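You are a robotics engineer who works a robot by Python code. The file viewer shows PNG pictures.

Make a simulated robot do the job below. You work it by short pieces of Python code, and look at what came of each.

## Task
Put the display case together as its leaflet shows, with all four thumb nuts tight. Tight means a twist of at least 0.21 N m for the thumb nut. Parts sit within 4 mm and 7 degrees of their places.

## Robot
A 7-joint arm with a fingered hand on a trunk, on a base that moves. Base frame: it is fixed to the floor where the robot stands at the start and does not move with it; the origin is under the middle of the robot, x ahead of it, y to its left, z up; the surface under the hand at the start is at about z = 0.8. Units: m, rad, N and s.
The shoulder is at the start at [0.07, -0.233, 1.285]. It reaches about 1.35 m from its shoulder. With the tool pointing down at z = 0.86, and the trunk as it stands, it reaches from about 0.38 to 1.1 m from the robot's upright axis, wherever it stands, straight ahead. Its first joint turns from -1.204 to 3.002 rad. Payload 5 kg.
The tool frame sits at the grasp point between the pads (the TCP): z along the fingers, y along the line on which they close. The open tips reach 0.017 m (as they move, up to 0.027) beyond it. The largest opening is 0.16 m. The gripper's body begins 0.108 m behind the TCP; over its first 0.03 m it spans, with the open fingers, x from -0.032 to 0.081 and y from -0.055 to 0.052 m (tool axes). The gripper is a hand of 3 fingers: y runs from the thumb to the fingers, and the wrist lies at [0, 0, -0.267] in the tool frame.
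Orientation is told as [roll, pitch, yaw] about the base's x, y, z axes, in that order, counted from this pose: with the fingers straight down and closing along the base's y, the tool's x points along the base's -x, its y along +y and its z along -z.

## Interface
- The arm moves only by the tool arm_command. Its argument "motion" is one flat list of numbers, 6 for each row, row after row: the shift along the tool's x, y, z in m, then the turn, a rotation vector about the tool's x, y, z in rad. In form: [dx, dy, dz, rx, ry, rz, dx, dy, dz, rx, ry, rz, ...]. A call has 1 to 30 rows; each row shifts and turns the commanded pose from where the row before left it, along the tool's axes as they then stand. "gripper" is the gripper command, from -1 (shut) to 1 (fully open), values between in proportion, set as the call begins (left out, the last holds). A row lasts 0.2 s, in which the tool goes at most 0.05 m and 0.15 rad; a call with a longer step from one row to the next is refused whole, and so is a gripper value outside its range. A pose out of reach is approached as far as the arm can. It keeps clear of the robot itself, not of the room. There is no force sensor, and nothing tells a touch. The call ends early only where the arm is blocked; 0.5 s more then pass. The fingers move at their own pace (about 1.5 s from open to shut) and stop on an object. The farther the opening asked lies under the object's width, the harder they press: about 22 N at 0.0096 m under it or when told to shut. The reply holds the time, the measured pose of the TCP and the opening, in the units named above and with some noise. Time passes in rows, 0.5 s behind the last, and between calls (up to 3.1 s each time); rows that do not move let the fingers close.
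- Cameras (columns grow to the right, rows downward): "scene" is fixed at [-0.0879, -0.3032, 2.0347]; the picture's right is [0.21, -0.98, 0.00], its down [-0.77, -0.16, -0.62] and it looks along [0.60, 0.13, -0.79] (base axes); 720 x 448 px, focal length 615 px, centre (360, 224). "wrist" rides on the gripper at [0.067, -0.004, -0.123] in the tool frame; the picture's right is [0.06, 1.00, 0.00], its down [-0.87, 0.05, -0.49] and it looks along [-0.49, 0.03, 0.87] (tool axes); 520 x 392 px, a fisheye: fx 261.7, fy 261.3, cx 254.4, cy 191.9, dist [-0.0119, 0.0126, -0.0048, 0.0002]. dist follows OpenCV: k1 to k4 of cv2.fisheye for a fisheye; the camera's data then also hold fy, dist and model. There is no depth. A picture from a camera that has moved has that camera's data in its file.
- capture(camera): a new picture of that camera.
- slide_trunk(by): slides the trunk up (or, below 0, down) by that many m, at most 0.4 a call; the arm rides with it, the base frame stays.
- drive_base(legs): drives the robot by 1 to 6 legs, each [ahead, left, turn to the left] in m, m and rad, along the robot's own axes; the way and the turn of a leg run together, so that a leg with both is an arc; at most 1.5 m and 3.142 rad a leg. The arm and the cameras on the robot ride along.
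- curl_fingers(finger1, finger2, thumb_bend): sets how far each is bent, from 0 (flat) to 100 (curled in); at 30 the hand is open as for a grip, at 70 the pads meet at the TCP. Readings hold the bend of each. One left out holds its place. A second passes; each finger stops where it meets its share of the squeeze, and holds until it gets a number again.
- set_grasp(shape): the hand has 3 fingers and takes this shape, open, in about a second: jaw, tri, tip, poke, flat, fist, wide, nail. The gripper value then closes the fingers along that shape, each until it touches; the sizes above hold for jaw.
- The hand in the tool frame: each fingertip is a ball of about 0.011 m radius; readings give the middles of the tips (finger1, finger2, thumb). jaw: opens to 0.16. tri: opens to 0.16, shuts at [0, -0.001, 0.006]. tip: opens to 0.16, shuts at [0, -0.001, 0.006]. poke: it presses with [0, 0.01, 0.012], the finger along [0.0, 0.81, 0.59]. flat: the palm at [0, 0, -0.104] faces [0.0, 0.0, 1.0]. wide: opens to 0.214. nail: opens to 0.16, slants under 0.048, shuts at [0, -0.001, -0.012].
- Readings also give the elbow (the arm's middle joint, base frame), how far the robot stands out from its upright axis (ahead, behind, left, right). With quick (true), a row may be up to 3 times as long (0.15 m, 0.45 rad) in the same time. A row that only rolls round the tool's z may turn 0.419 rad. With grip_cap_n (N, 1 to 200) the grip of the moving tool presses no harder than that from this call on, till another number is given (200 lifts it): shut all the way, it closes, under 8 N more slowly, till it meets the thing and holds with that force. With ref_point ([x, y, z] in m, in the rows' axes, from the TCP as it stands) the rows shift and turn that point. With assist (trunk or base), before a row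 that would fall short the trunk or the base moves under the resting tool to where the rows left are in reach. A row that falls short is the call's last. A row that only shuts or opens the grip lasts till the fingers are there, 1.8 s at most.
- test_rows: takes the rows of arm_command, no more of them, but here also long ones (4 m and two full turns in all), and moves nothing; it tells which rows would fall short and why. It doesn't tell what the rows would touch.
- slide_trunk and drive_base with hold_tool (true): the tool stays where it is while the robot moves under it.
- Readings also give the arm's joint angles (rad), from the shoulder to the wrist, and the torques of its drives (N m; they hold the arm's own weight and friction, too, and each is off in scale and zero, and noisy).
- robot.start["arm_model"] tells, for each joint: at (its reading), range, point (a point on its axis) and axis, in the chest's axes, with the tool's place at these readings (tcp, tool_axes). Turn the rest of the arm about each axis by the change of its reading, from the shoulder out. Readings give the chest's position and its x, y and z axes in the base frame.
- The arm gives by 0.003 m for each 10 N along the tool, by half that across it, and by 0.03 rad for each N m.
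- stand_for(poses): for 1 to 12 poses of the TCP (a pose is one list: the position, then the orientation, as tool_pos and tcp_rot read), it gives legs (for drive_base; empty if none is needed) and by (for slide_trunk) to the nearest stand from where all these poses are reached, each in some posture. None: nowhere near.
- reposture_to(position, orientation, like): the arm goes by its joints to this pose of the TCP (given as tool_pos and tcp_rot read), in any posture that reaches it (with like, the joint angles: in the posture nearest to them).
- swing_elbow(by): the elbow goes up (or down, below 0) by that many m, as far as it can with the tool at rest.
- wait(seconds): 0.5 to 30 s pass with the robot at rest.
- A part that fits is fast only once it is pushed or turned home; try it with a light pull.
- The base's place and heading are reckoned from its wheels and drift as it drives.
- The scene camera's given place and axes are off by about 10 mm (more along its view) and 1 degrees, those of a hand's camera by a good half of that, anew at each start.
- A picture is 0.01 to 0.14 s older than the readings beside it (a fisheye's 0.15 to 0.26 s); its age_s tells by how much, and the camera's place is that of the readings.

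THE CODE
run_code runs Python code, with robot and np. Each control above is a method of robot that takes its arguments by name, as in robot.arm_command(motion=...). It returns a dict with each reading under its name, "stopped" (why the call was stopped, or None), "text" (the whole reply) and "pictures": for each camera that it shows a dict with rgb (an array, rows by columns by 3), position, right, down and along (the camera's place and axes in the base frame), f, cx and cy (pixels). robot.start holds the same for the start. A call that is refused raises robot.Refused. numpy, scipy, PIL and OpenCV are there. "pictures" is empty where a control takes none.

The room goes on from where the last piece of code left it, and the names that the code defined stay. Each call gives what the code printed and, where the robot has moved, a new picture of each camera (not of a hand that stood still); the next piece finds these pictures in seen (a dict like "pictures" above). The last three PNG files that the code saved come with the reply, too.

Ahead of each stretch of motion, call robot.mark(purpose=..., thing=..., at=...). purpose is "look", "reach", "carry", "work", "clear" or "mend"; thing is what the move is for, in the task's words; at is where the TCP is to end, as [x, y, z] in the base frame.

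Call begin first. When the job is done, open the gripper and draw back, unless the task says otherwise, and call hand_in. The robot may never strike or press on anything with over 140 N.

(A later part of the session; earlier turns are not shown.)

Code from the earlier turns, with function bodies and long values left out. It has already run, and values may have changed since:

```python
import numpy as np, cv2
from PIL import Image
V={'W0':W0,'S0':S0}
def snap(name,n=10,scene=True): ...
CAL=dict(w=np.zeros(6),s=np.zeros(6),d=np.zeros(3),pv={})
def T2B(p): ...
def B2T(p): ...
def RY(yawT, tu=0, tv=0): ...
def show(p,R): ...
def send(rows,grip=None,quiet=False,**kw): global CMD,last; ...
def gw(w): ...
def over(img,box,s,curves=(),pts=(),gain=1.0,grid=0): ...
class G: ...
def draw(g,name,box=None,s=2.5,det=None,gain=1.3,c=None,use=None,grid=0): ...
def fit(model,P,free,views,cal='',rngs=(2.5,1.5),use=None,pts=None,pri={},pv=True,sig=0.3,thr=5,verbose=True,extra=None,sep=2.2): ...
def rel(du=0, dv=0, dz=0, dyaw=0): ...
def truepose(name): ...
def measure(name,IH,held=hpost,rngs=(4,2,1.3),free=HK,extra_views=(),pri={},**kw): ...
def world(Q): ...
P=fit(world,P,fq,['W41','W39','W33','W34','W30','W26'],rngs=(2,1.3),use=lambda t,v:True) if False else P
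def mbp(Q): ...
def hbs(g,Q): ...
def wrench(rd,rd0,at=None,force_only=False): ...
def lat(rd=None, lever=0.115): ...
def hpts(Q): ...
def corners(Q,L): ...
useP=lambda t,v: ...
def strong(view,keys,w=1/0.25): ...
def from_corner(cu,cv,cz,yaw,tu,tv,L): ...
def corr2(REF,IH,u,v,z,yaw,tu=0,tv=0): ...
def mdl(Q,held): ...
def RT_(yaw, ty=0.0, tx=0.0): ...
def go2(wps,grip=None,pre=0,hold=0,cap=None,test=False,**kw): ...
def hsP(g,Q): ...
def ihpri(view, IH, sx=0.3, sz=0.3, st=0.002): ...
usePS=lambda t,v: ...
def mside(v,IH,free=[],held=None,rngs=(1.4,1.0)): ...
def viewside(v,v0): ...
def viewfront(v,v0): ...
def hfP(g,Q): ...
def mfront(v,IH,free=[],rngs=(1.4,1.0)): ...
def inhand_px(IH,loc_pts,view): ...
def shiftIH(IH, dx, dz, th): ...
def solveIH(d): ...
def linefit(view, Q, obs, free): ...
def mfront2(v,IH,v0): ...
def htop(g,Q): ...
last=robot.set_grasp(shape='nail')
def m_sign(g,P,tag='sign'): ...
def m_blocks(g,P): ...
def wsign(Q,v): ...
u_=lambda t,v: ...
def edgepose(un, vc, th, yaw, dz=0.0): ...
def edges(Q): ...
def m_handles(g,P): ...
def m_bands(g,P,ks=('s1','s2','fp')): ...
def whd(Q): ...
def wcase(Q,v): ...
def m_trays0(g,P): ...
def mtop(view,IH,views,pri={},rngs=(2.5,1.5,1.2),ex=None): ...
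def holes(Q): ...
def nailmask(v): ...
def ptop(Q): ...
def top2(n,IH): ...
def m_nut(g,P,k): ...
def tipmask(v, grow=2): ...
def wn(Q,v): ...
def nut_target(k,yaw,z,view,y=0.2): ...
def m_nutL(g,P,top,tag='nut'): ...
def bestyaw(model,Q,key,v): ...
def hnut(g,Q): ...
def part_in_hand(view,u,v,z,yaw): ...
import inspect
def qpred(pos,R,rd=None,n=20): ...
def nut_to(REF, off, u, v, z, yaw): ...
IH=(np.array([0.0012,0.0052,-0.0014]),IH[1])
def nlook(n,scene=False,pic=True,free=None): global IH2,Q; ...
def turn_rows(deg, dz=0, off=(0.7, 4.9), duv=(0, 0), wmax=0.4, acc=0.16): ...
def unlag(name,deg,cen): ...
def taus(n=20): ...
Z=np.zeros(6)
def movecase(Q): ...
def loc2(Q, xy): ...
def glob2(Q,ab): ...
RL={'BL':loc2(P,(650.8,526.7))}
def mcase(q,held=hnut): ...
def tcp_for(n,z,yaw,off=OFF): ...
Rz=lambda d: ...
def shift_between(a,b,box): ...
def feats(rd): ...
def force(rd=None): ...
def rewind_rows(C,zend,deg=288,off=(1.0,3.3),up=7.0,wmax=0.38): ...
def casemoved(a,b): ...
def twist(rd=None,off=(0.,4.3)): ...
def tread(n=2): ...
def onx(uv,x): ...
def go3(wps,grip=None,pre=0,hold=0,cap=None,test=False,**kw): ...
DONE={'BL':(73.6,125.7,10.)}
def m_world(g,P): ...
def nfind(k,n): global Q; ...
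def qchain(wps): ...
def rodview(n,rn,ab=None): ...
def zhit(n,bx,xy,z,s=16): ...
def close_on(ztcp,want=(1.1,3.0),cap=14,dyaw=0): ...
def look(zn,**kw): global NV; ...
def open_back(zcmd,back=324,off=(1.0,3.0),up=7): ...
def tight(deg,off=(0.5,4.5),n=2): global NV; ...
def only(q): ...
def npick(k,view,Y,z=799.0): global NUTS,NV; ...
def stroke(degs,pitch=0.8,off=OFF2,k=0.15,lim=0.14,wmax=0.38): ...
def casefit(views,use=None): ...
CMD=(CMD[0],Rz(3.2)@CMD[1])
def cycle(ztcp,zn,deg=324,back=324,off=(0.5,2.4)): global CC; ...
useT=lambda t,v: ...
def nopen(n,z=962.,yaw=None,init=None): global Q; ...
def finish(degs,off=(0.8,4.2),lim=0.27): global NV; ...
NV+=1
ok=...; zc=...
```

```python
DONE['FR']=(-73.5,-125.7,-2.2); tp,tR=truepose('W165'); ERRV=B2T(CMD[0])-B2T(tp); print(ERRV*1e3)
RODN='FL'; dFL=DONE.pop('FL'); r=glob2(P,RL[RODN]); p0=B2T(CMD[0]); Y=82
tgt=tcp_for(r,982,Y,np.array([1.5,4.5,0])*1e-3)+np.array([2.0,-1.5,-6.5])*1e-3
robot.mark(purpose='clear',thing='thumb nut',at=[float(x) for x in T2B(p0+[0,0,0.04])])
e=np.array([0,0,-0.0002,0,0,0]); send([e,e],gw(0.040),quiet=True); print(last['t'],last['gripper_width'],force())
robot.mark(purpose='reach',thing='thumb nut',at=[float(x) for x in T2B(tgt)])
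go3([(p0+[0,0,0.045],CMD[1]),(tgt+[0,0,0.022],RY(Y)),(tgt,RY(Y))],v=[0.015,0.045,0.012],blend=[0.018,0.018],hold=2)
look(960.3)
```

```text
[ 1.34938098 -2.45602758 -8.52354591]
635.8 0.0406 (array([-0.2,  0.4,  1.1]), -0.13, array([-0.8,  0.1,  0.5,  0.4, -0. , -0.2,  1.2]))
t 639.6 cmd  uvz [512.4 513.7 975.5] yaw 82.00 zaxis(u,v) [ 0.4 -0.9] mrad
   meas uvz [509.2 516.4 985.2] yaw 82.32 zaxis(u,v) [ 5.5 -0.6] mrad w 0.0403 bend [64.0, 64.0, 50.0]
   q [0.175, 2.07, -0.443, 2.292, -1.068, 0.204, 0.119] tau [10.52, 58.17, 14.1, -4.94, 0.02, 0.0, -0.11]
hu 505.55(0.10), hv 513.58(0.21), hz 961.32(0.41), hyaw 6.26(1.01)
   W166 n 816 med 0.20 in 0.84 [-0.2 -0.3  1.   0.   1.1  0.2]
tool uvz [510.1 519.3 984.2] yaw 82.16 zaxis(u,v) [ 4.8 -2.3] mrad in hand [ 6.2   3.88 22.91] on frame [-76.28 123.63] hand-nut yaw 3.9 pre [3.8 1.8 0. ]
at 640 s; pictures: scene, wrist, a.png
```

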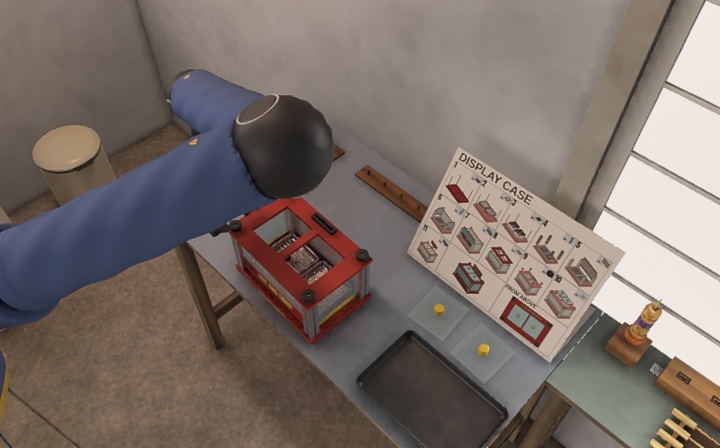

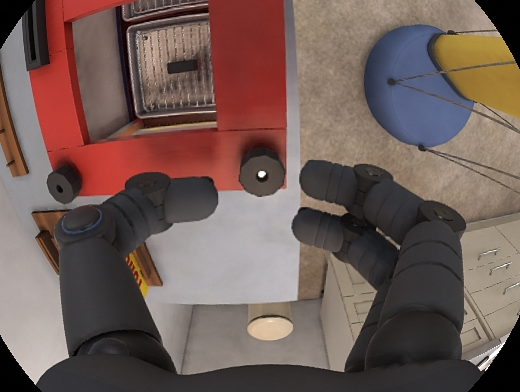

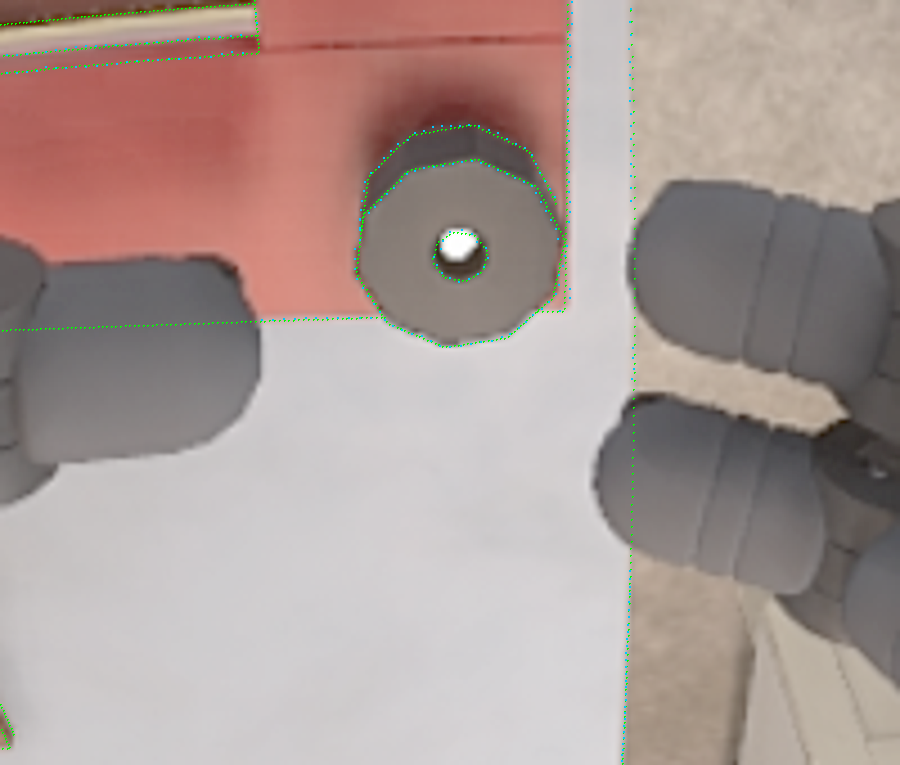

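```python
tp,tR=truepose('W166'); d=np.r_[glob2(P,(-76.2,124.0)),0]-B2T(tp+tR@np.array([1.5,4.5,0])*1e-3)*1e3; d[2]=960.8-B2T(tp)[2]*1e3; print(d)
go2([rel(d[0],d[1],d[2]*0.6),rel(*d)],v=[0.008,0.005],blend=0.004,hold=2); look(960.3,yaw=6.3)
robot.mark(purpose='work',thing='thumb nut',at=[float(x) for x in CMD[0]])
if close_on(959.6,want=(1.6,4.5),cap=200): finish([26],lim=0.3)
```

```text
[  0.1823761   -4.42779485 -23.43817258]
t 640.9 cmd  uvz [512.5 509.2 952.1] yaw 82.00 zaxis(u,v) [ 0.4 -0.9] mrad
   meas uvz [510.6 511.6 961.6] yaw 82.32 zaxis(u,v) [ 4.5 -0.5] mrad w 0.0403 bend [64.0, 64.0, 50.0]
   q [0.164, 2.044, -0.476, 2.286, -1.054, 0.162, 0.106] tau [10.37, 59.61, 14.85, -4.48, -0.06, -0.1, 0.1]
hu 505.79(0.09), hv 513.45(0.19), hz 961.22(0.30), hyaw 7.99(0.82)
   W167 n 888 med 0.21 in 0.81 [-0.1 -0.2  0.8  0.4  0.6  0.6]
tool uvz [511.  513.9 960.9] yaw 82.14 zaxis(u,v) [ 4.4 -2. ] mrad in hand [ 1.14  5.11 -0.36] on frame [-76.03 123.51] hand-nut yaw 2.1 pre [2.7 1.9 0. ]
t 643.4 closed: w 0.0172 F [-0.5  0.   0.2] dz 1.3
uvz [511.7 507.8 950.7] yaw 56.00 zaxis(u, [-4.7 -6.9  1.1] 0.3
t 645.2 twist [np.float64(0.3), np.float64(0.45), np.float64(0.36)] F [-4.9 -6.4  1.2] [[0.0149, 0.0146, -0.0132], [-0.0148, 0.021, -0.0122], [0.0, -0.0197, -0.0148]] 0.0151
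hu 505.42(0.17), hv 513.37(0.26), hz 961.51(0.43), hyaw 5.67(1.27)
   W168 n 810 med 0.23 in 0.88 [-0.4  0.1  1.   0.3  1.5  0.2]
tool uvz [508.7 510.  959.7] yaw 57.02 zaxis(u,v) [1.8 3.8] mrad in hand [-1.09  4.58 -1.78] on frame [-76.4  123.43] hand-nut yaw 15.4 pre [2.4 1.4 0. ]
at 645 s; pictures: scene, wrist, a.png
```

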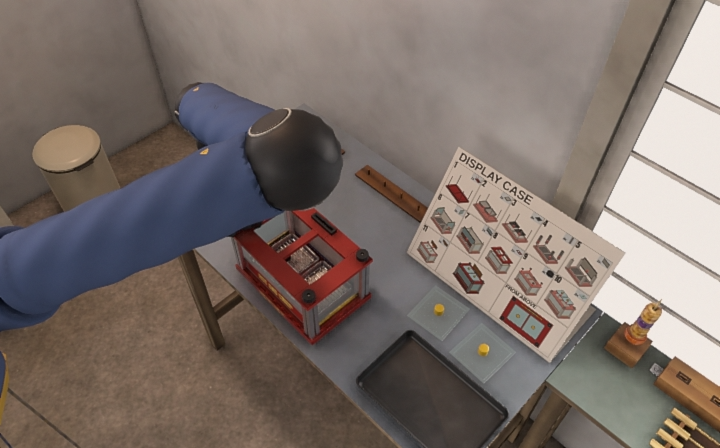

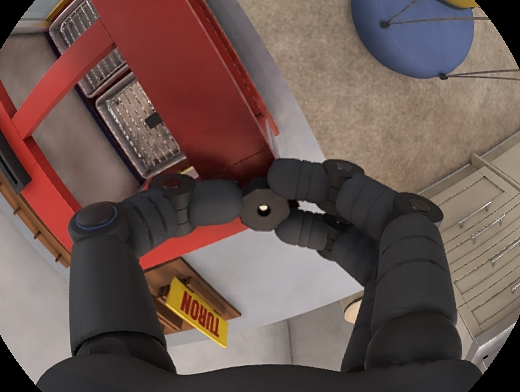

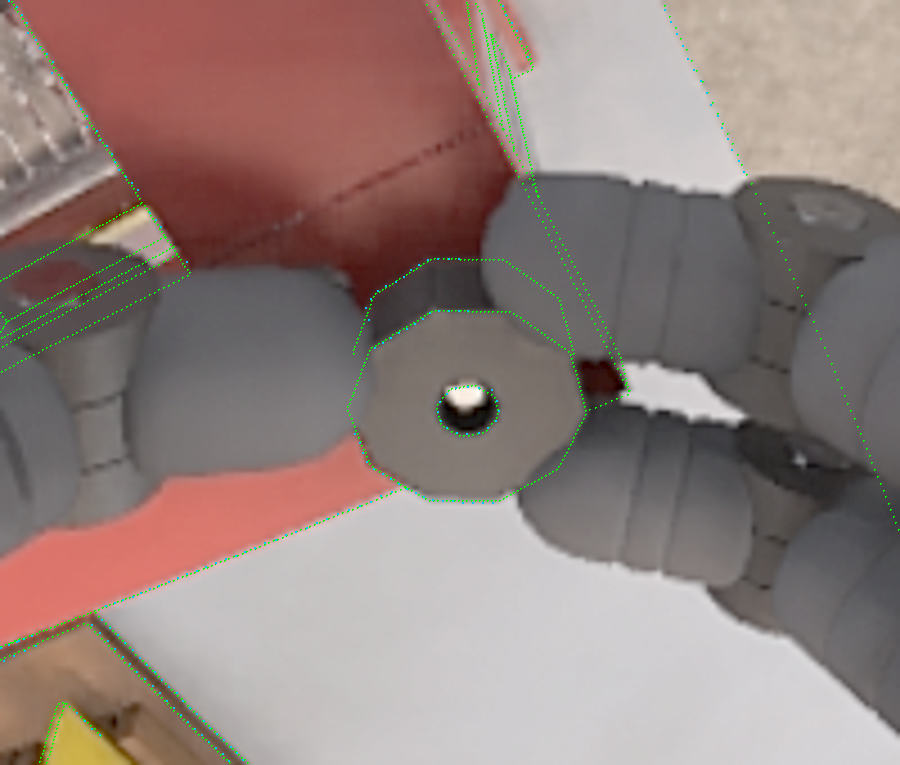

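```python
DONE['FL']=(-76.1,124.0,6.)
RODN='BL'; DONE.pop('BL'); RL['BL']=np.array([73.6,125.7]); r=glob2(P,RL[RODN]); p0=B2T(CMD[0]); Y=15
tgt=tcp_for(r,982,Y,np.array([1.5,4.5,0])*1e-3)+np.array([0.5,-1.5,-8.0])*1e-3
robot.mark(purpose='clear',thing='thumb nut',at=[float(x) for x in T2B(p0+[0,0,0.04])])
e=np.array([0,0,-0.0002,0,0,0]); send([e,e],gw(0.040),quiet=True); print(last['t'],last['gripper_width'],force())
robot.mark(purpose='reach',thing='thumb nut',at=[float(x) for x in T2B(tgt)])
go3([(p0+[0,0,0.045],CMD[1]),(tgt+[0,0,0.022],RY(Y)),(tgt,RY(Y))],v=[0.015,0.045,0.012],blend=[0.018,0.018],hold=2)
look(960.3)
```

```text
646.8 0.0405 (array([-0.2,  0. , -0.1]), -0.02, array([ 0.1,  0.1, -0.2,  0. ,  0. , -0. ,  0.1]))
t 649.8 cmd  uvz [658.6 506.1 974. ] yaw 15.00 zaxis(u,v) [-0.7 -0.7] mrad
   meas uvz [654.9 509.4 986.5] yaw 15.22 zaxis(u,v) [1.9 1. ] mrad w 0.0404 bend [64.0, 64.0, 50.0]
   q [0.051, 1.977, -0.328, 1.939, -1.166, 0.274, 1.019] tau [13.65, 65.42, 17.7, -6.71, 0.14, -0.03, -0.04]
hu 655.48(0.19), hv 511.40(0.11), hz 960.65(0.37), hyaw 9.48(0.85)
   W169 n 869 med 0.19 in 0.78 [-0.2  0.1  2.2  0.3  0.3  0. ]
tool uvz [655.9 508.6 984.3] yaw 14.92 zaxis(u,v) [3.3 0.5] mrad in hand [-0.27  2.76 23.6 ] on frame [ 73.66 125.51] hand-nut yaw 5.4 pre [-0.2  0.7  0. ]
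at 650 s; pictures: scene, wrist, a.png
```

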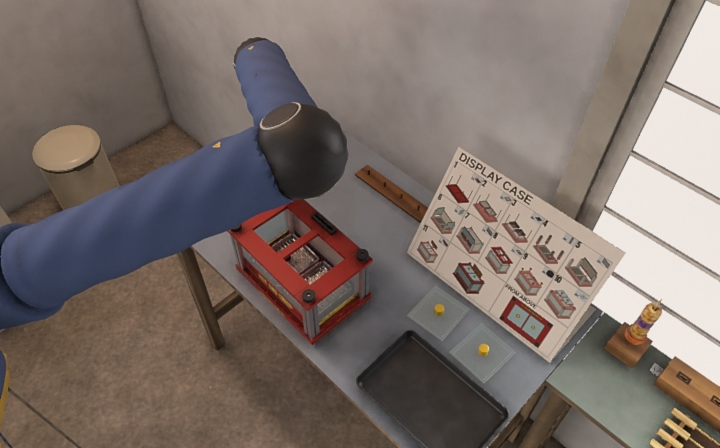

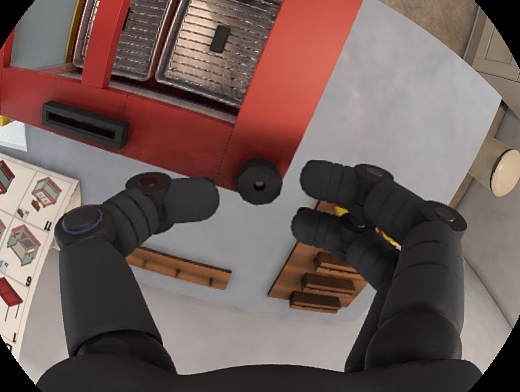

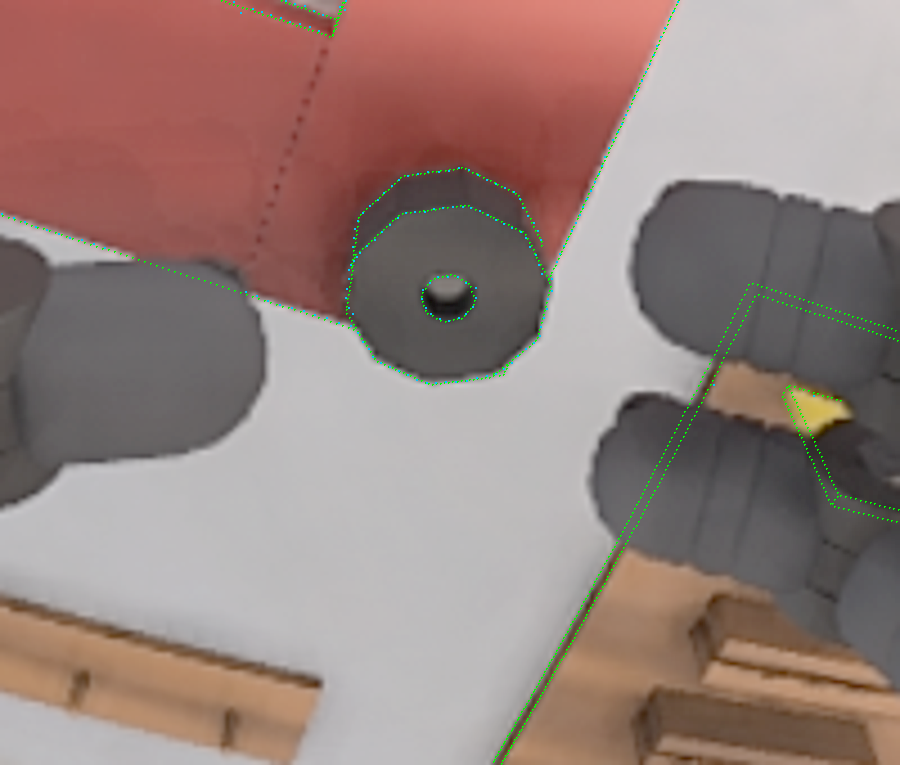

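```python
tp,tR=truepose('W169'); d=np.r_[glob2(P,(73.6,125.6)),0]-B2T(tp+tR@np.array([1.5,4.5,0])*1e-3)*1e3; d[2]=960.8-B2T(tp)[2]*1e3; print(d)
go2([rel(d[0],d[1],d[2]*0.6),rel(*d)],v=[0.008,0.005],blend=0.004,hold=2); look(960.3,yaw=9.5)
robot.mark(purpose='work',thing='thumb nut',at=[float(x) for x in CMD[0]])
if close_on(959.6,want=(1.8,4.5),cap=200): finish([30],lim=0.3)
```

```text
[  2.1813347   -1.11949472 -23.450248  ]
t 651.1 cmd  uvz [660.7 505.  950.6] yaw 15.00 zaxis(u,v) [-0.7 -0.7] mrad
   meas uvz [658.1 507.9 962. ] yaw 15.22 zaxis(u,v) [1.6 2. ] mrad w 0.0404 bend [64.0, 64.0, 50.0]
   q [0.03, 1.951, -0.335, 1.932, -1.152, 0.243, 1.016] tau [15.22, 68.79, 17.18, -6.13, 0.14, -0.12, -0.01]
hu 655.45(0.18), hv 511.25(0.10), hz 960.71(0.29), hyaw 9.73(0.82)
   W170 n 829 med 0.23 in 0.80 [-0.2  0.1  0.8 -0.2 -0.5  1. ]
tool uvz [658.6 507.5 960.4] yaw 14.88 zaxis(u,v) [2.6 1.6] mrad in hand [ 2.06  4.43 -0.34] on frame [ 73.63 125.37] hand-nut yaw 5.2 pre [-0.1 -0.4  0. ]
t 653.3 closed: w 0.0153 F [ 1.   3.7 -3.9] dz 0.8
uvz [658.5 505.  949.7] yaw -15.00 zaxis(u [-5.1  4.5 -2.1] 0.32
t 655.0 twist [np.float64(0.32), np.float64(0.4), np.float64(0.3)] F [-5.1  5.  -2.6] [[0.0152, 0.0147, -0.0117], [-0.0149, 0.0185, -0.0103], [0.0003, -0.0202, -0.0143]] 0.0144
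hu 655.48(0.27), hv 511.47(0.11), hz 959.84(0.42), hyaw 7.87(1.34)
   W171 n 924 med 0.16 in 0.90 [-0.1 -0.   0.4  0.5 -0.4 -0.5]
tool uvz [653.9 508.2 959. ] yaw -13.87 zaxis(u,v) [ 7.2 -2. ] mrad in hand [-0.73  3.5  -0.82] on frame [ 73.65 125.59] hand-nut yaw 14.3 pre [-0.8  1.3  0. ]
at 655 s; pictures: scene, wrist, a.png
```

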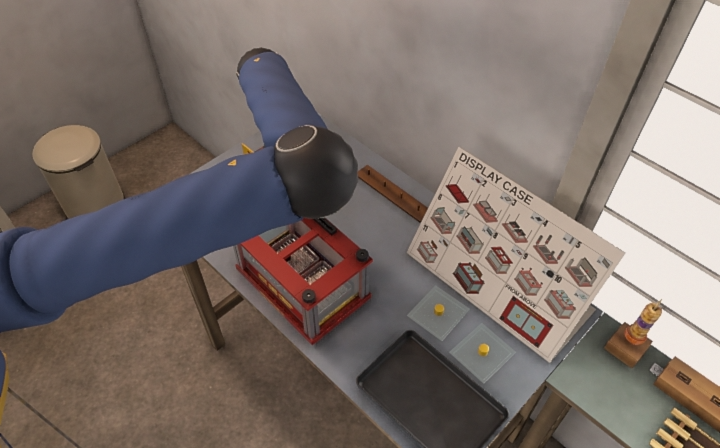

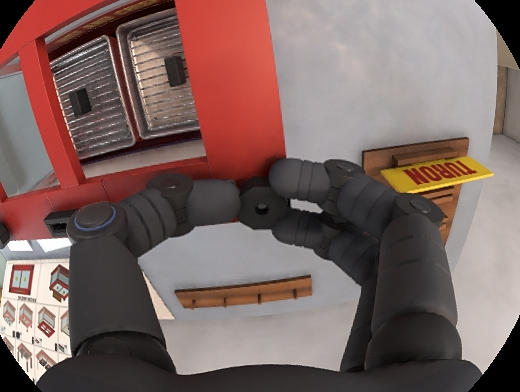

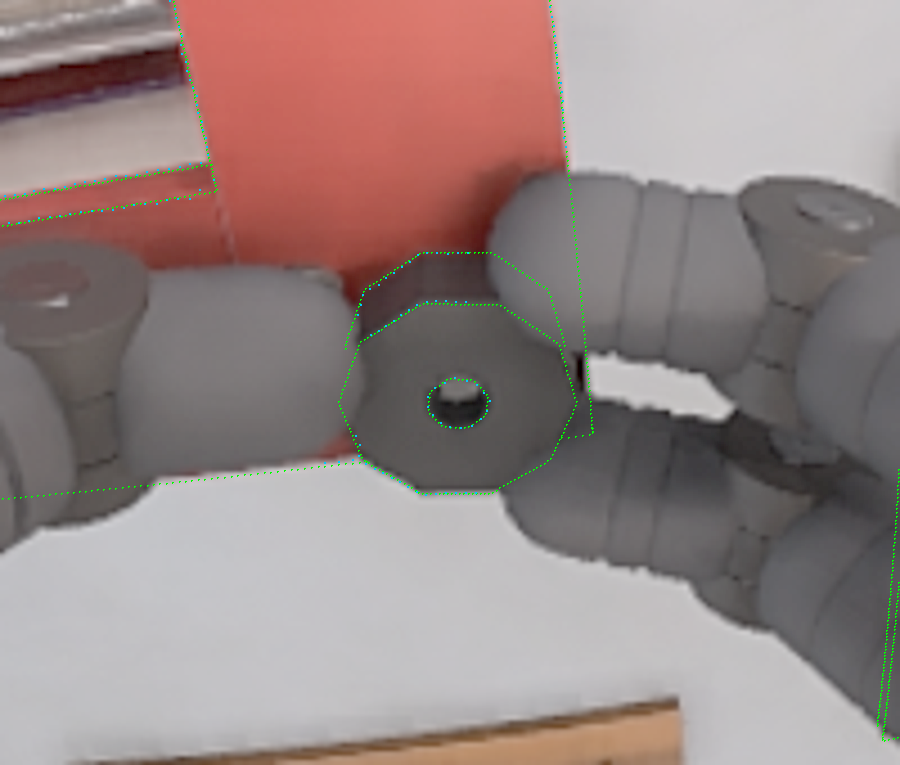

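```python
DONE['BL']=(73.6,125.6,8.)
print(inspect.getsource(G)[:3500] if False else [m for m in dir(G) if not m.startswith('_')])
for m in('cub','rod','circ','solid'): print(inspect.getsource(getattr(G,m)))
def m_lidL(g,P,tag='lid'):
    # origin at the plug's underside
    z1=P['Lz1']; z2=P['Lz2']; z3=P['Lz3']
    g.cub(-P['LA'],P['LA'],-P['LB'],P['LB'],z1,z2,tag,solid=False,vert=False,bot=False)
    g.cub(-P['La'],P['La'],-P['Lb_'],P['Lb_'],0,z1,tag+'P',solid=False,vert=False,bot=False)
    g.rod(P['Lka'],P['Lkb'],z2+2,z3-2,P['Lr'],tag+'K'); g.circ(P['Lka'],P['Lkb'],z3-0.6,P['Lr']-0.4,'o'+tag+'K',16); g.circ(P['Lka'],P['Lkb'],z2,P['Lr'],'o'+tag+'KB',16)
    g.solid(-7,7,-7,7,z2,z3-0.7)
P.update(LA=55.,LB=50.,La=49.,Lb_=44.5,Lz1=4.,Lz2=8.,Lz3=27.5,Lr=10.,Lka=0.,Lkb=0.,l1u=748.,l1v=105.,l1yaw=4.5,l2u=741.,l2v=-31.,l2yaw=-1.5)
def wl(Q):
    g=G(); m_world(g,Q)
    for k in LIDS: g.fr(Q[k+'u'],Q[k+'v'],799.7,Q[k+'yaw']); m_lidL(g,Q)
    return g.done()
LIDS=['l1','l2']
a=draw(wl(P),'W154',(150,190,340,370),4,gain=0.7); b=draw(wl(P),'W132',(320,70,470,250),4,gain=0.7)
Image.fromarray(np.hstack([a,b])).save('/tmp/a.png')
Image.fromarray(over(V['W155']['rgb'],(150,225,340,360),5.4,gain=0.5,grid=20)).save('/tmp/b.png')
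```

```text
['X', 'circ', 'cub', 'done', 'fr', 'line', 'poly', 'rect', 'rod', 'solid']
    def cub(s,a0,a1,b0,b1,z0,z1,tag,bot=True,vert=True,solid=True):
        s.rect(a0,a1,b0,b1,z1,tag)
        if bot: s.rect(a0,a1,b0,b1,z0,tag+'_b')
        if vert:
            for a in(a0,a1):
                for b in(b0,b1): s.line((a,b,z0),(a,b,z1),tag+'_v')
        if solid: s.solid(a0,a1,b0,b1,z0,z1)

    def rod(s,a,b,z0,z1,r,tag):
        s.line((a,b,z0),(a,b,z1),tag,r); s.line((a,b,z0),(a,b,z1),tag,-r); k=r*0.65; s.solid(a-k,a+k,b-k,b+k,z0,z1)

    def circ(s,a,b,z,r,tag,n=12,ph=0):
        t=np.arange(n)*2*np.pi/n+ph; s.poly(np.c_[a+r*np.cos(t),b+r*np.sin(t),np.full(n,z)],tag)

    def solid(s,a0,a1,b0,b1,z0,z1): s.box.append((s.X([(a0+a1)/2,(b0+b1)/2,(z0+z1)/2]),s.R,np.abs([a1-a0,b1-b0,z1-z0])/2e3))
at 655 s; pictures: a.png, b.png
```

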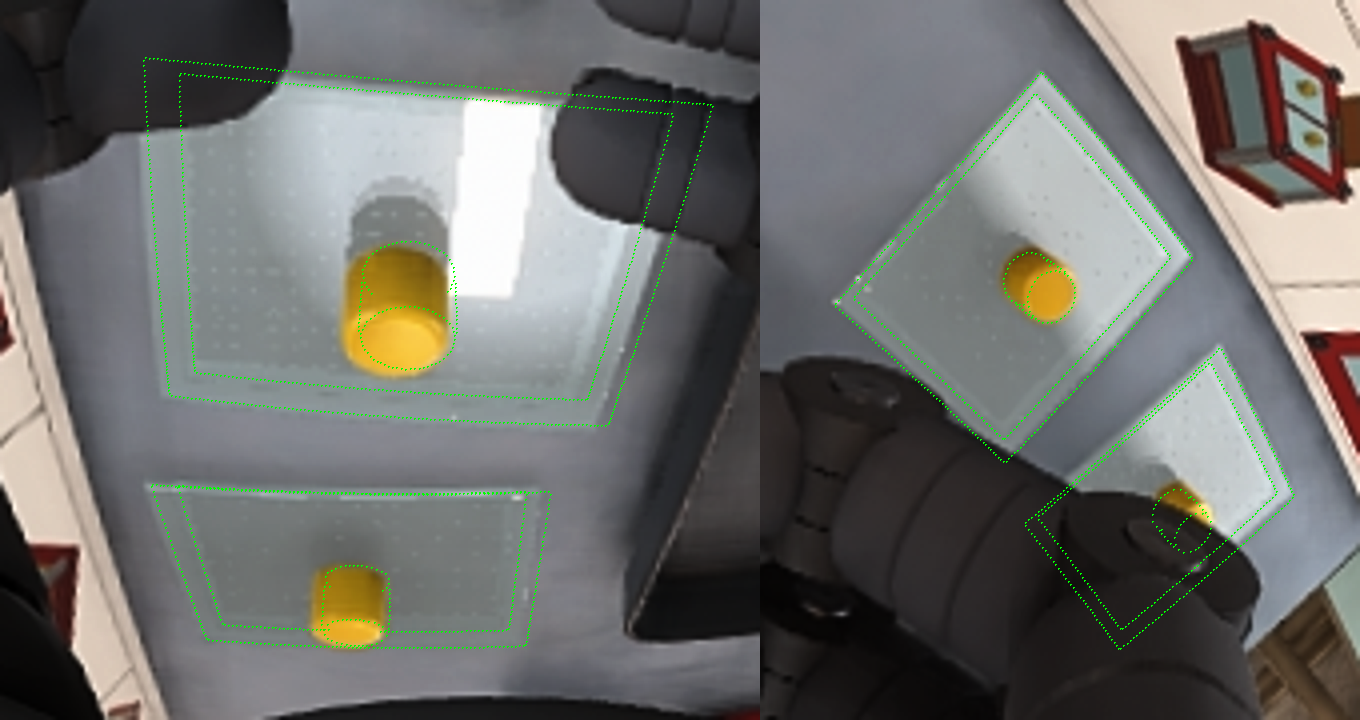

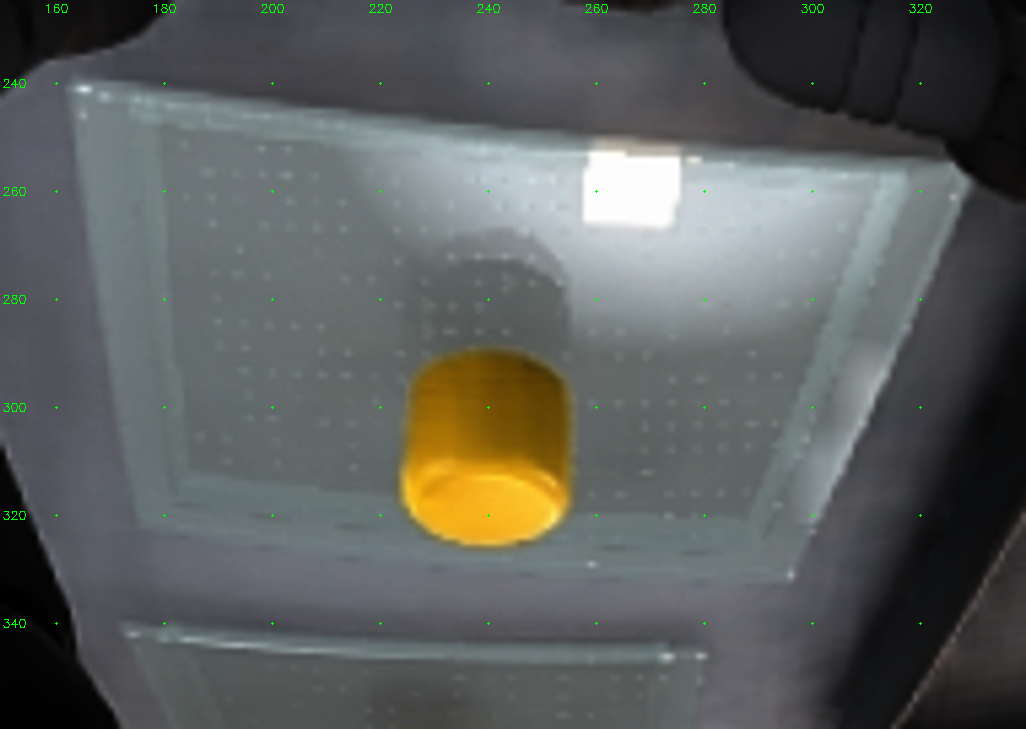

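```python
useL=lambda t,v:t.startswith(('lid','olid'))
vs=['W132','W134','W140','W141','W154','W155','W157']
Q=dict(P); Q['l1u']+=1.5; Q['l2u']+=2
Q=fit(wl,Q,['l1u','l1v','l1yaw','l2u','l2v','l2yaw'],vs,rngs=(4,2.5),use=lambda t,v:t.startswith(('lidK','olid')) or t=='lid',thr=3,verbose=False)
Q=fit(wl,Q,['l1u','l1v','l1yaw','l2u','l2v','l2yaw','LA','LB','Lz2','Lz3','Lr','Lka','Lkb'],vs,rngs=(2.5,1.5,1.3),use=lambda t,v:t.startswith(('lidK','olid')) or t=='lid',thr=3)
a=draw(wl(Q),'W155',(150,225,340,375),4,gain=0.6,det=fit.D['W155']); b=draw(wl(Q),'W132',(320,70,470,220),4,gain=0.7,det=fit.D['W132'])
Image.fromarray(np.hstack([a,b])).save('/tmp/a.png')
```

```text
l1u 750.06(0.34), l1v 105.73(0.32), l1yaw 4.69(0.13), l2u 743.32(0.34), l2v -28.86(0.37), l2yaw -1.93(0.13), LA 54.65(0.09), LB 49.60(0.10), Lz2 8.72(0.46), Lz3 26.87(0.44), Lr 10.99(0.04), Lka 0.09(0.07), Lkb -0.14(0.10)
   W132 n 154 med 0.09 in 0.91 [-0.4  1.5  0.2 -2.7 -0.6  0.8]
   W134 n 129 med 0.07 in 0.95 [-0.3  0.1 -0.4 -0.6  0.4  0.3]
   W140 n 159 med 0.11 in 0.97 [-0.8 -0.2 -0.2  0.7 -1.5  1. ]
   W141 n 194 med 0.13 in 0.95 [ 0.6  0.3  0.3 -0.   0.8 -0.5]
   W154 n 315 med 0.25 in 0.76 [ 0.1 -0.5  0.5  2.   0.2  0.3]
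   W155 n 219 med 0.21 in 0.77 [-1.   0.3  0.4 -0.2 -0.8  0.4]
   W157 n 208 med 0.09 in 0.96 [-0.5 -0.5 -0.2  0.6  0.  -0.8]
at 655 s; pictures: a.png
```

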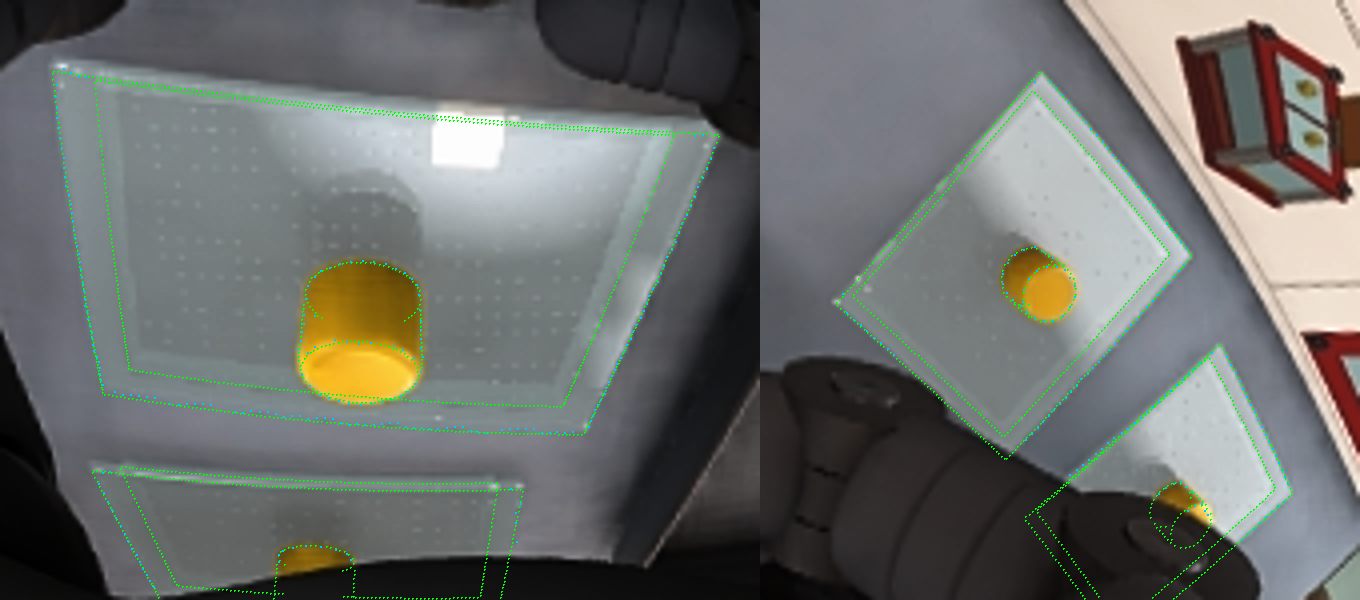

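```python
for k in('l1u','l1v','l1yaw','l2u','l2v','l2yaw','LA','LB','Lz2','Lz3','Lr'): P[k]=Q[k]
P['Lz1']=4.7
_mw2=m_world
def m_world(g,P):
    _mw2(g,P)
    for k in LIDS: g.fr(P[k+'u'],P[k+'v'],P.get(k+'z',799.7),P[k+'yaw']); m_lidL(g,P)
ERRV=np.array([1.5,-1.5,-9.0])*1e-3; OK_=np.array([0.5,3.5,0])*1e-3
p0=B2T(CMD[0]); Y=5; tgt=tcp_for((P['l1u'],P['l1v']),850,Y,OK_)+ERRV
wps=[(p0+[0,0,0.048],CMD[1]),(np.array([0.735,0.22,0.995]),RY(0)),(tgt+[0,0,0.06],RY(Y)),(tgt,RY(Y))]
kw=dict(v=[0.015,0.045,0.045,0.025],blend=[0.018,0.07,0.03])
go3(wps,test=True,**kw)
robot.mark(purpose='clear',thing='thumb nut',at=[float(x) for x in T2B(p0+[0,0,0.048])])
e=np.array([0,0,-0.0002,0,0,0]); send([e,e],gw(0.037),quiet=True); print(last['t'],last['gripper_width'],force())
robot.mark(purpose='reach',thing='glass lid',at=[float(x) for x in T2B(tgt)])
go3(wps,hold=2,**kw)
useLT=lambda t,v:useT(t,v) or t.startswith(('lidK','olid')) or t=='lid'
def lfind(k,scene=True):
    global NV,Q
    n=str(NV); NV+=1; snap(n,scene=scene); v='W'+n; tipmask(v)
    Q=fit(world,P,[k+'u',k+'v'],[v],rngs=(6,3),use=lambda t,v:t.startswith(('lidK','olid')),thr=6,verbose=False)
    Q=fit(world,Q,[k+'u',k+'v',k+'yaw'],[v],rngs=(2.5,1.5,1.3),use=useLT,thr=3)
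    for x in('u','v','yaw'): P[k+x]=Q[k+x]
    tp,tR=truepose(v); lfind.ih=tR.T@(T2B(np.array([P[k+'u'],P[k+'v'],799.7+P['Lz2']])*1e-3)-tp)*1e3; lfind.v=v
    print(v,show(tp,tR),'plate top in hand',lfind.ih.round(2)); Image.fromarray(draw(world(P),v,(80,20,440,330),2.8,det=fit.D[v],gain=1.0)).save('/tmp/a.png')
lfind('l1')
```

```text
17 {} every row is in reach
fingertips at the last pose, as now bent (base frame): [[0.679, -0.308, 0.864], [0.707, -0.319, 0.863], [0.675, -0.346, 0.866]]
656.6 0.0365 (array([ 0.2, -0.1, -1.8]), -0.02, array([ 0.4, -0.2,  0.1,  0.8, -0.1, -0.3,  0.1]))
t 660.6 cmd  uvz [752.4 100.8 841. ] yaw 5.00 zaxis(u,v) [-0.8 -0.6] mrad
   meas uvz [751.1 102.7 850.7] yaw 5.25 zaxis(u,v) [-2.6 -2.8] mrad w 0.0365 bend [65.0, 66.0, 51.0]
   q [0.346, 1.997, -1.265, 1.47, -0.712, 0.469, 0.62] tau [2.72, 79.96, 10.81, -10.08, 0.02, -0.05, 0.09]
l1u 750.08(0.10), l1v 104.99(0.13), l1yaw 4.90(0.15)
   W172 n 521 med 0.20 in 0.87 [-1.9 -0.3  1.7  0.4 -1.3  0.2]
W172 uvz [752.3 101.3 849.2] yaw 4.98 zaxis(u,v) [-0.9 -3.3] mrad plate top in hand [ 1.81  3.96 40.79]
at 661 s; pictures: scene, wrist, a.png
```

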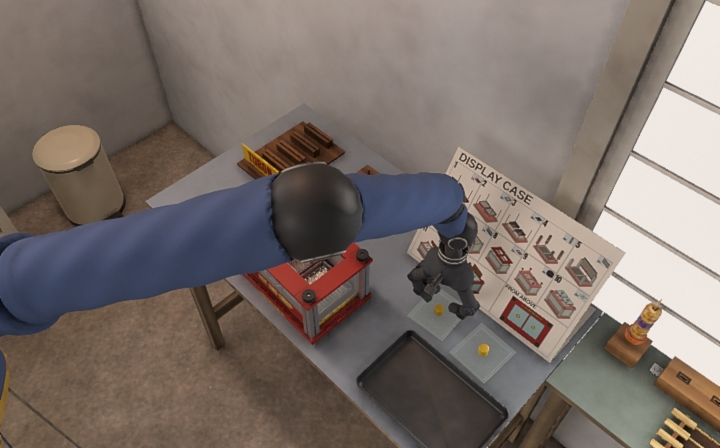

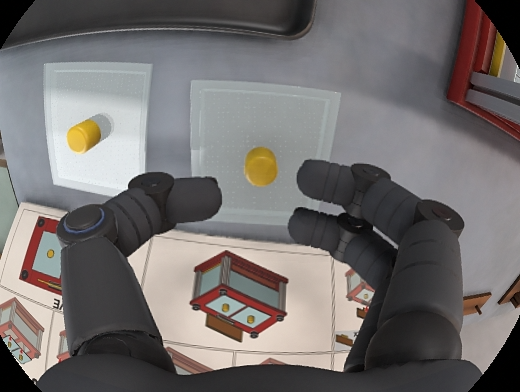

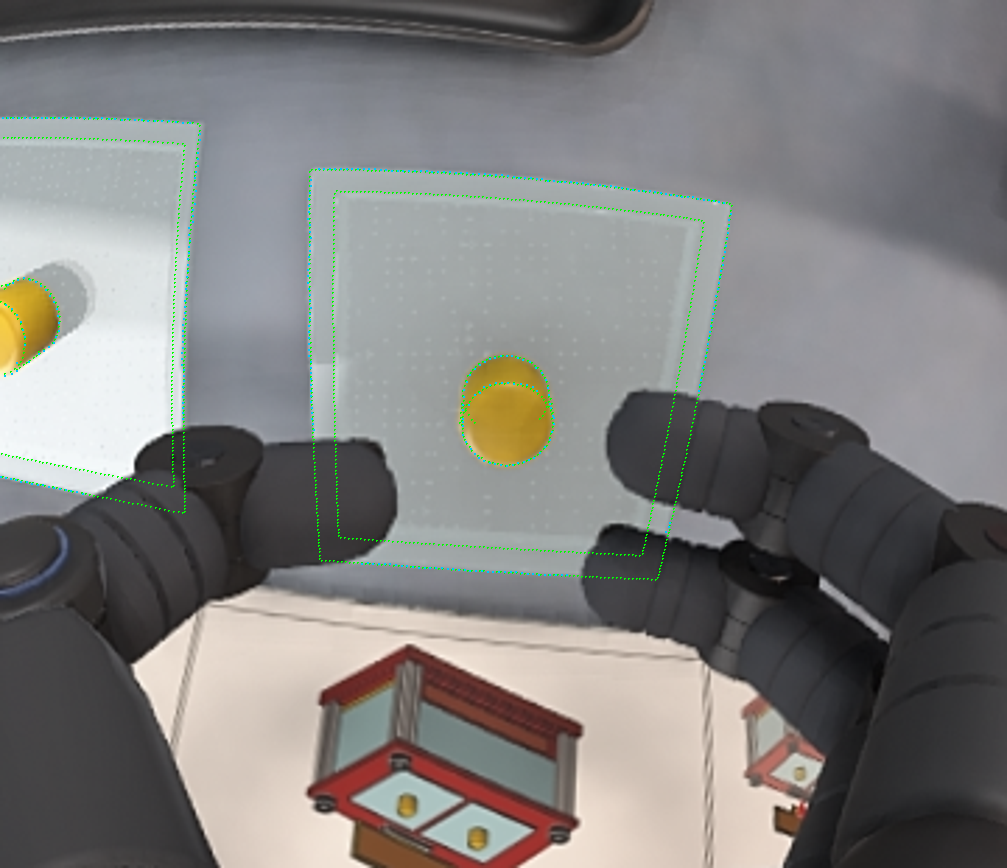

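```python
def hlid(g,Q): m_lidL(g,Q,'hl')
useH=lambda t,v:useLT(t,v) or t.startswith(('hlK','ohl')) or t=='hl'
def lpick(k):
    global LIDS,IH,Q,NV
    ih=lfind.ih; d=B2T(CMD[1]@np.array([ih[0]-0.5,ih[1]-3.5,ih[2]-1.6]))
    go2([rel(d[0],d[1],d[2]*0.7),rel(*d)],v=[0.012,0.005],blend=0.004,hold=2); print(force()); lfind(k,scene=False)
    ih=lfind.ih; r=np.array([ih[0]-0.5,ih[1]-3.5,ih[2]-0.2,0,0,0])*1e-3
    if np.abs(r).max()>0.004: return False
    send([r*0.7,r*0.3,Z,Z,Z],-1,grip_cap_n=16,quiet=True); print(last['t'],force(),last['fingertips'],last['gripper_width'])
    n=str(NV); NV+=1; snap(n,scene=False); v='W'+n; tipmask(v); CAL['pv'][v]=CAL['pv'][lfind.v].copy(); LIDS=[x for x in LIDS if x!=k]
    IH=part_in_hand(v,P[k+'u'],P[k+'v'],799.7,P[k+'yaw'])
    Q,IH=measure(v,IH,held=hlid,rngs=(4,2.5,1.5,1.3),use=useH,thr=3,pri=dict(hz=0.3,htu=3,htv=3))
    Image.fromarray(draw(measure.g,v,(80,20,440,330),2.8,det=fit.D[v],gain=1.0)).save('/tmp/a.png'); return True
lpick('l1')
```

```text
t 662.0 cmd  uvz [751.  101.1 801.8] yaw 5.00 zaxis(u,v) [-0.8 -0.6] mrad
   meas uvz [751.1 104.6 812.7] yaw 5.25 zaxis(u,v) [-2.7 -1.8] mrad w 0.0365 bend [65.0, 66.0, 51.0]
   q [0.349, 1.95, -1.295, 1.447, -0.681, 0.445, 0.627] tau [2.13, 79.58, 10.16, -9.48, 0.08, -0.01, 0.06]
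(array([-0.2, -0. ,  1.8]), -0.02, array([ 0.1, -0.2,  0.2, -0.2, -0.1,  0. ,  0.1]))
l1u 749.79(0.11), l1v 105.34(0.14), l1yaw 4.94(0.11)
   W173 n 557 med 0.24 in 0.69 [-1.5  0.4 -0.1  0.2 -1.3 -2.1]
W173 uvz [752.  101.9 812.2] yaw 5.01 zaxis(u,v) [-0.9 -3.7] mrad plate top in hand [1.91 3.64 3.75]
663.6 (array([0.8, 0.3, 1.8]), 0.06, array([-0.1,  0.6,  0.1,  0.8,  0. , -0.3, -0.7])) [[0.0143, 0.0133, -0.0119], [-0.0147, 0.0151, -0.0112], [0.0004, -0.0201, -0.0125]] 0.0104
hu 749.44(0.13), hv 105.02(0.13), hz 799.70(0.16), hyaw 5.12(0.13), htu 0.48(2.40), htv -0.59(1.97)
   W174 n 510 med 0.24 in 0.72 [-1.2  1.   0.8 -0.6 -1.8 -1.2]
tool uvz [750.9 103.1 808.7] yaw 5.13 zaxis(u,v) [-0.1 -3.9] mrad | in hand [1.24 2.12 9.03]
at 664 s; pictures: scene, wrist, a.png
```

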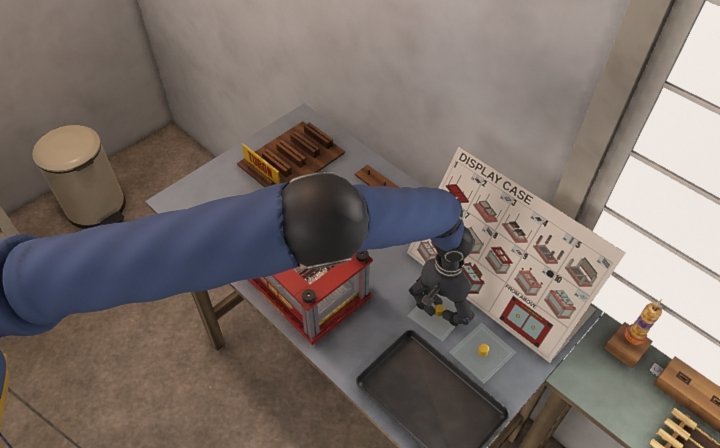

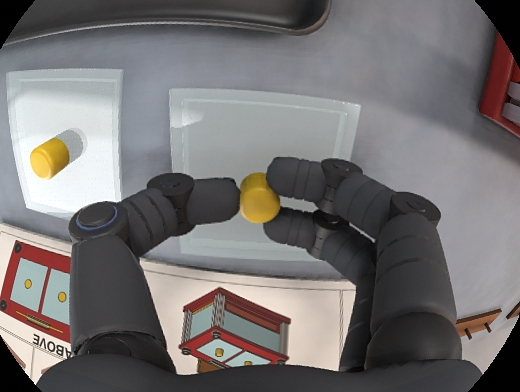

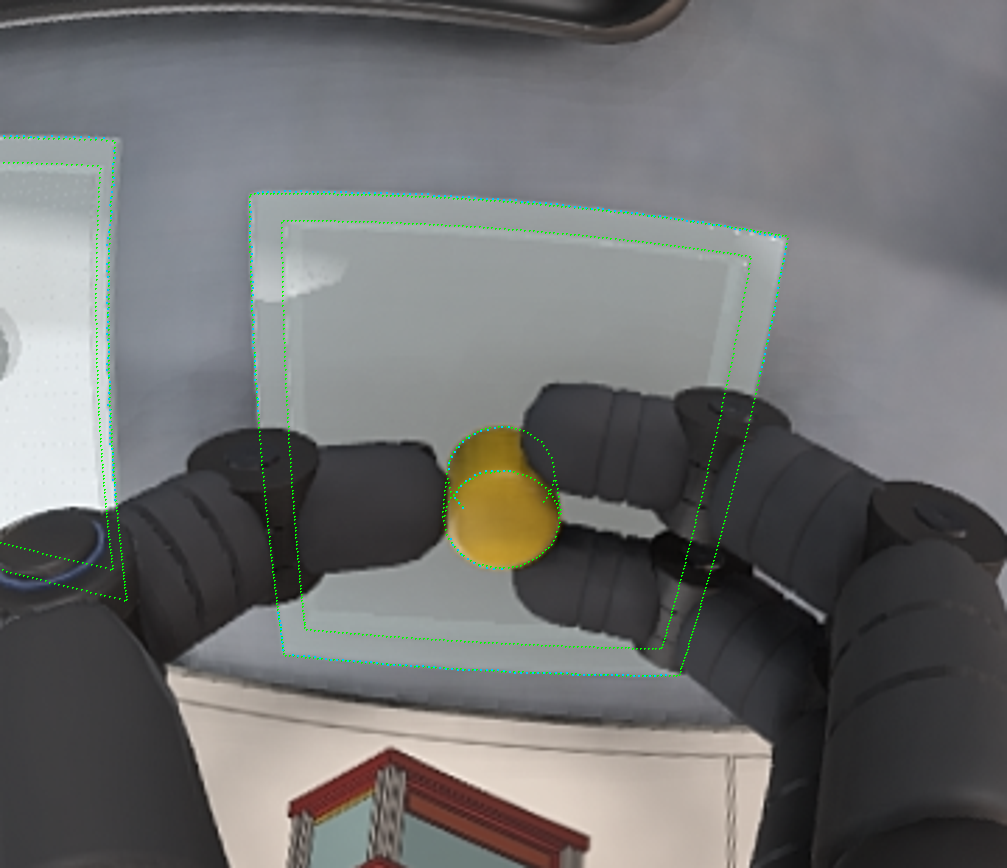

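```python
WC=lambda s:glob2(P,(0,s*(P['wb0']+P['wb1'])/2)); print(WC(1),WC(-1),P['tyaw'])
robot.mark(purpose='carry',thing='glass lid',at=[float(x) for x in T2B(np.r_[WC(1),965]*1e-3)])
go2([rel(0,0,22)],v=0.008,hold=1); print(force(),last['fingertips'])
def llook(scene=False,pv=None,**kw):
    global NV,Q,IH
    n=str(NV); NV+=1; snap(n,scene=scene); v='W'+n; tipmask(v)
    if pv: CAL['pv'][v]=CAL['pv'][pv].copy()
    Q,IH=measure(v,IH,held=hlid,rngs=(4,2.5,1.5,1.3),use=useH,thr=3,**kw); llook.v=v
    print(v,'on frame',loc2(P,(Q['hu'],Q['hv'])).round(2),'yaw off %.2f'%(Q['hyaw']-P['tyaw']+180))
    Image.fromarray(draw(measure.g,v,(80,20,440,330),2.8,det=fit.D[v],gain=1.0)).save('/tmp/a.png')
llook(pv='W174')
```

```text
[579.92648398 442.355583  ] [576.97749265 333.49284557] 178.44828956950494
t 664.9 cmd  uvz [749.6 101.1 820.3] yaw 5.00 zaxis(u,v) [-0.8 -0.6] mrad
   meas uvz [748.5 105.8 830.5] yaw 5.25 zaxis(u,v) [-2.6 -2.8] mrad w 0.0084 bend [73.0, 73.0, 57.0]
   q [0.349, 1.976, -1.285, 1.468, -0.693, 0.452, 0.627] tau [2.17, 80.57, 11.76, -9.99, -0.04, 0.07, 0.06]
(array([ 0.2, -0.1, -1.1]), -0.02, array([ 0.2,  0.1, -0.6, -0.2,  0.2,  0.2,  0.1])) [[0.0144, 0.0134, -0.0112], [-0.0149, 0.0138, -0.0109], [-0.0004, -0.0176, -0.0135]]
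hu 748.24(0.18), hv 103.80(0.19), hz 821.90(0.25), hyaw 5.81(0.28), htu -53.59(7.34), htv -14.14(3.30)
   W175 n 495 med 0.31 in 0.63 [-2.9 -0.3  0.3  0.6 -2.7 -0.9]
tool uvz [749.3 102.4 829.9] yaw 4.98 zaxis(u,v) [-0.1 -4.2] mrad | in hand [0.9  1.48 7.96]
W175 on frame [ 177.42 -279.42] yaw off 7.36
at 665 s; pictures: scene, wrist, a.png
```

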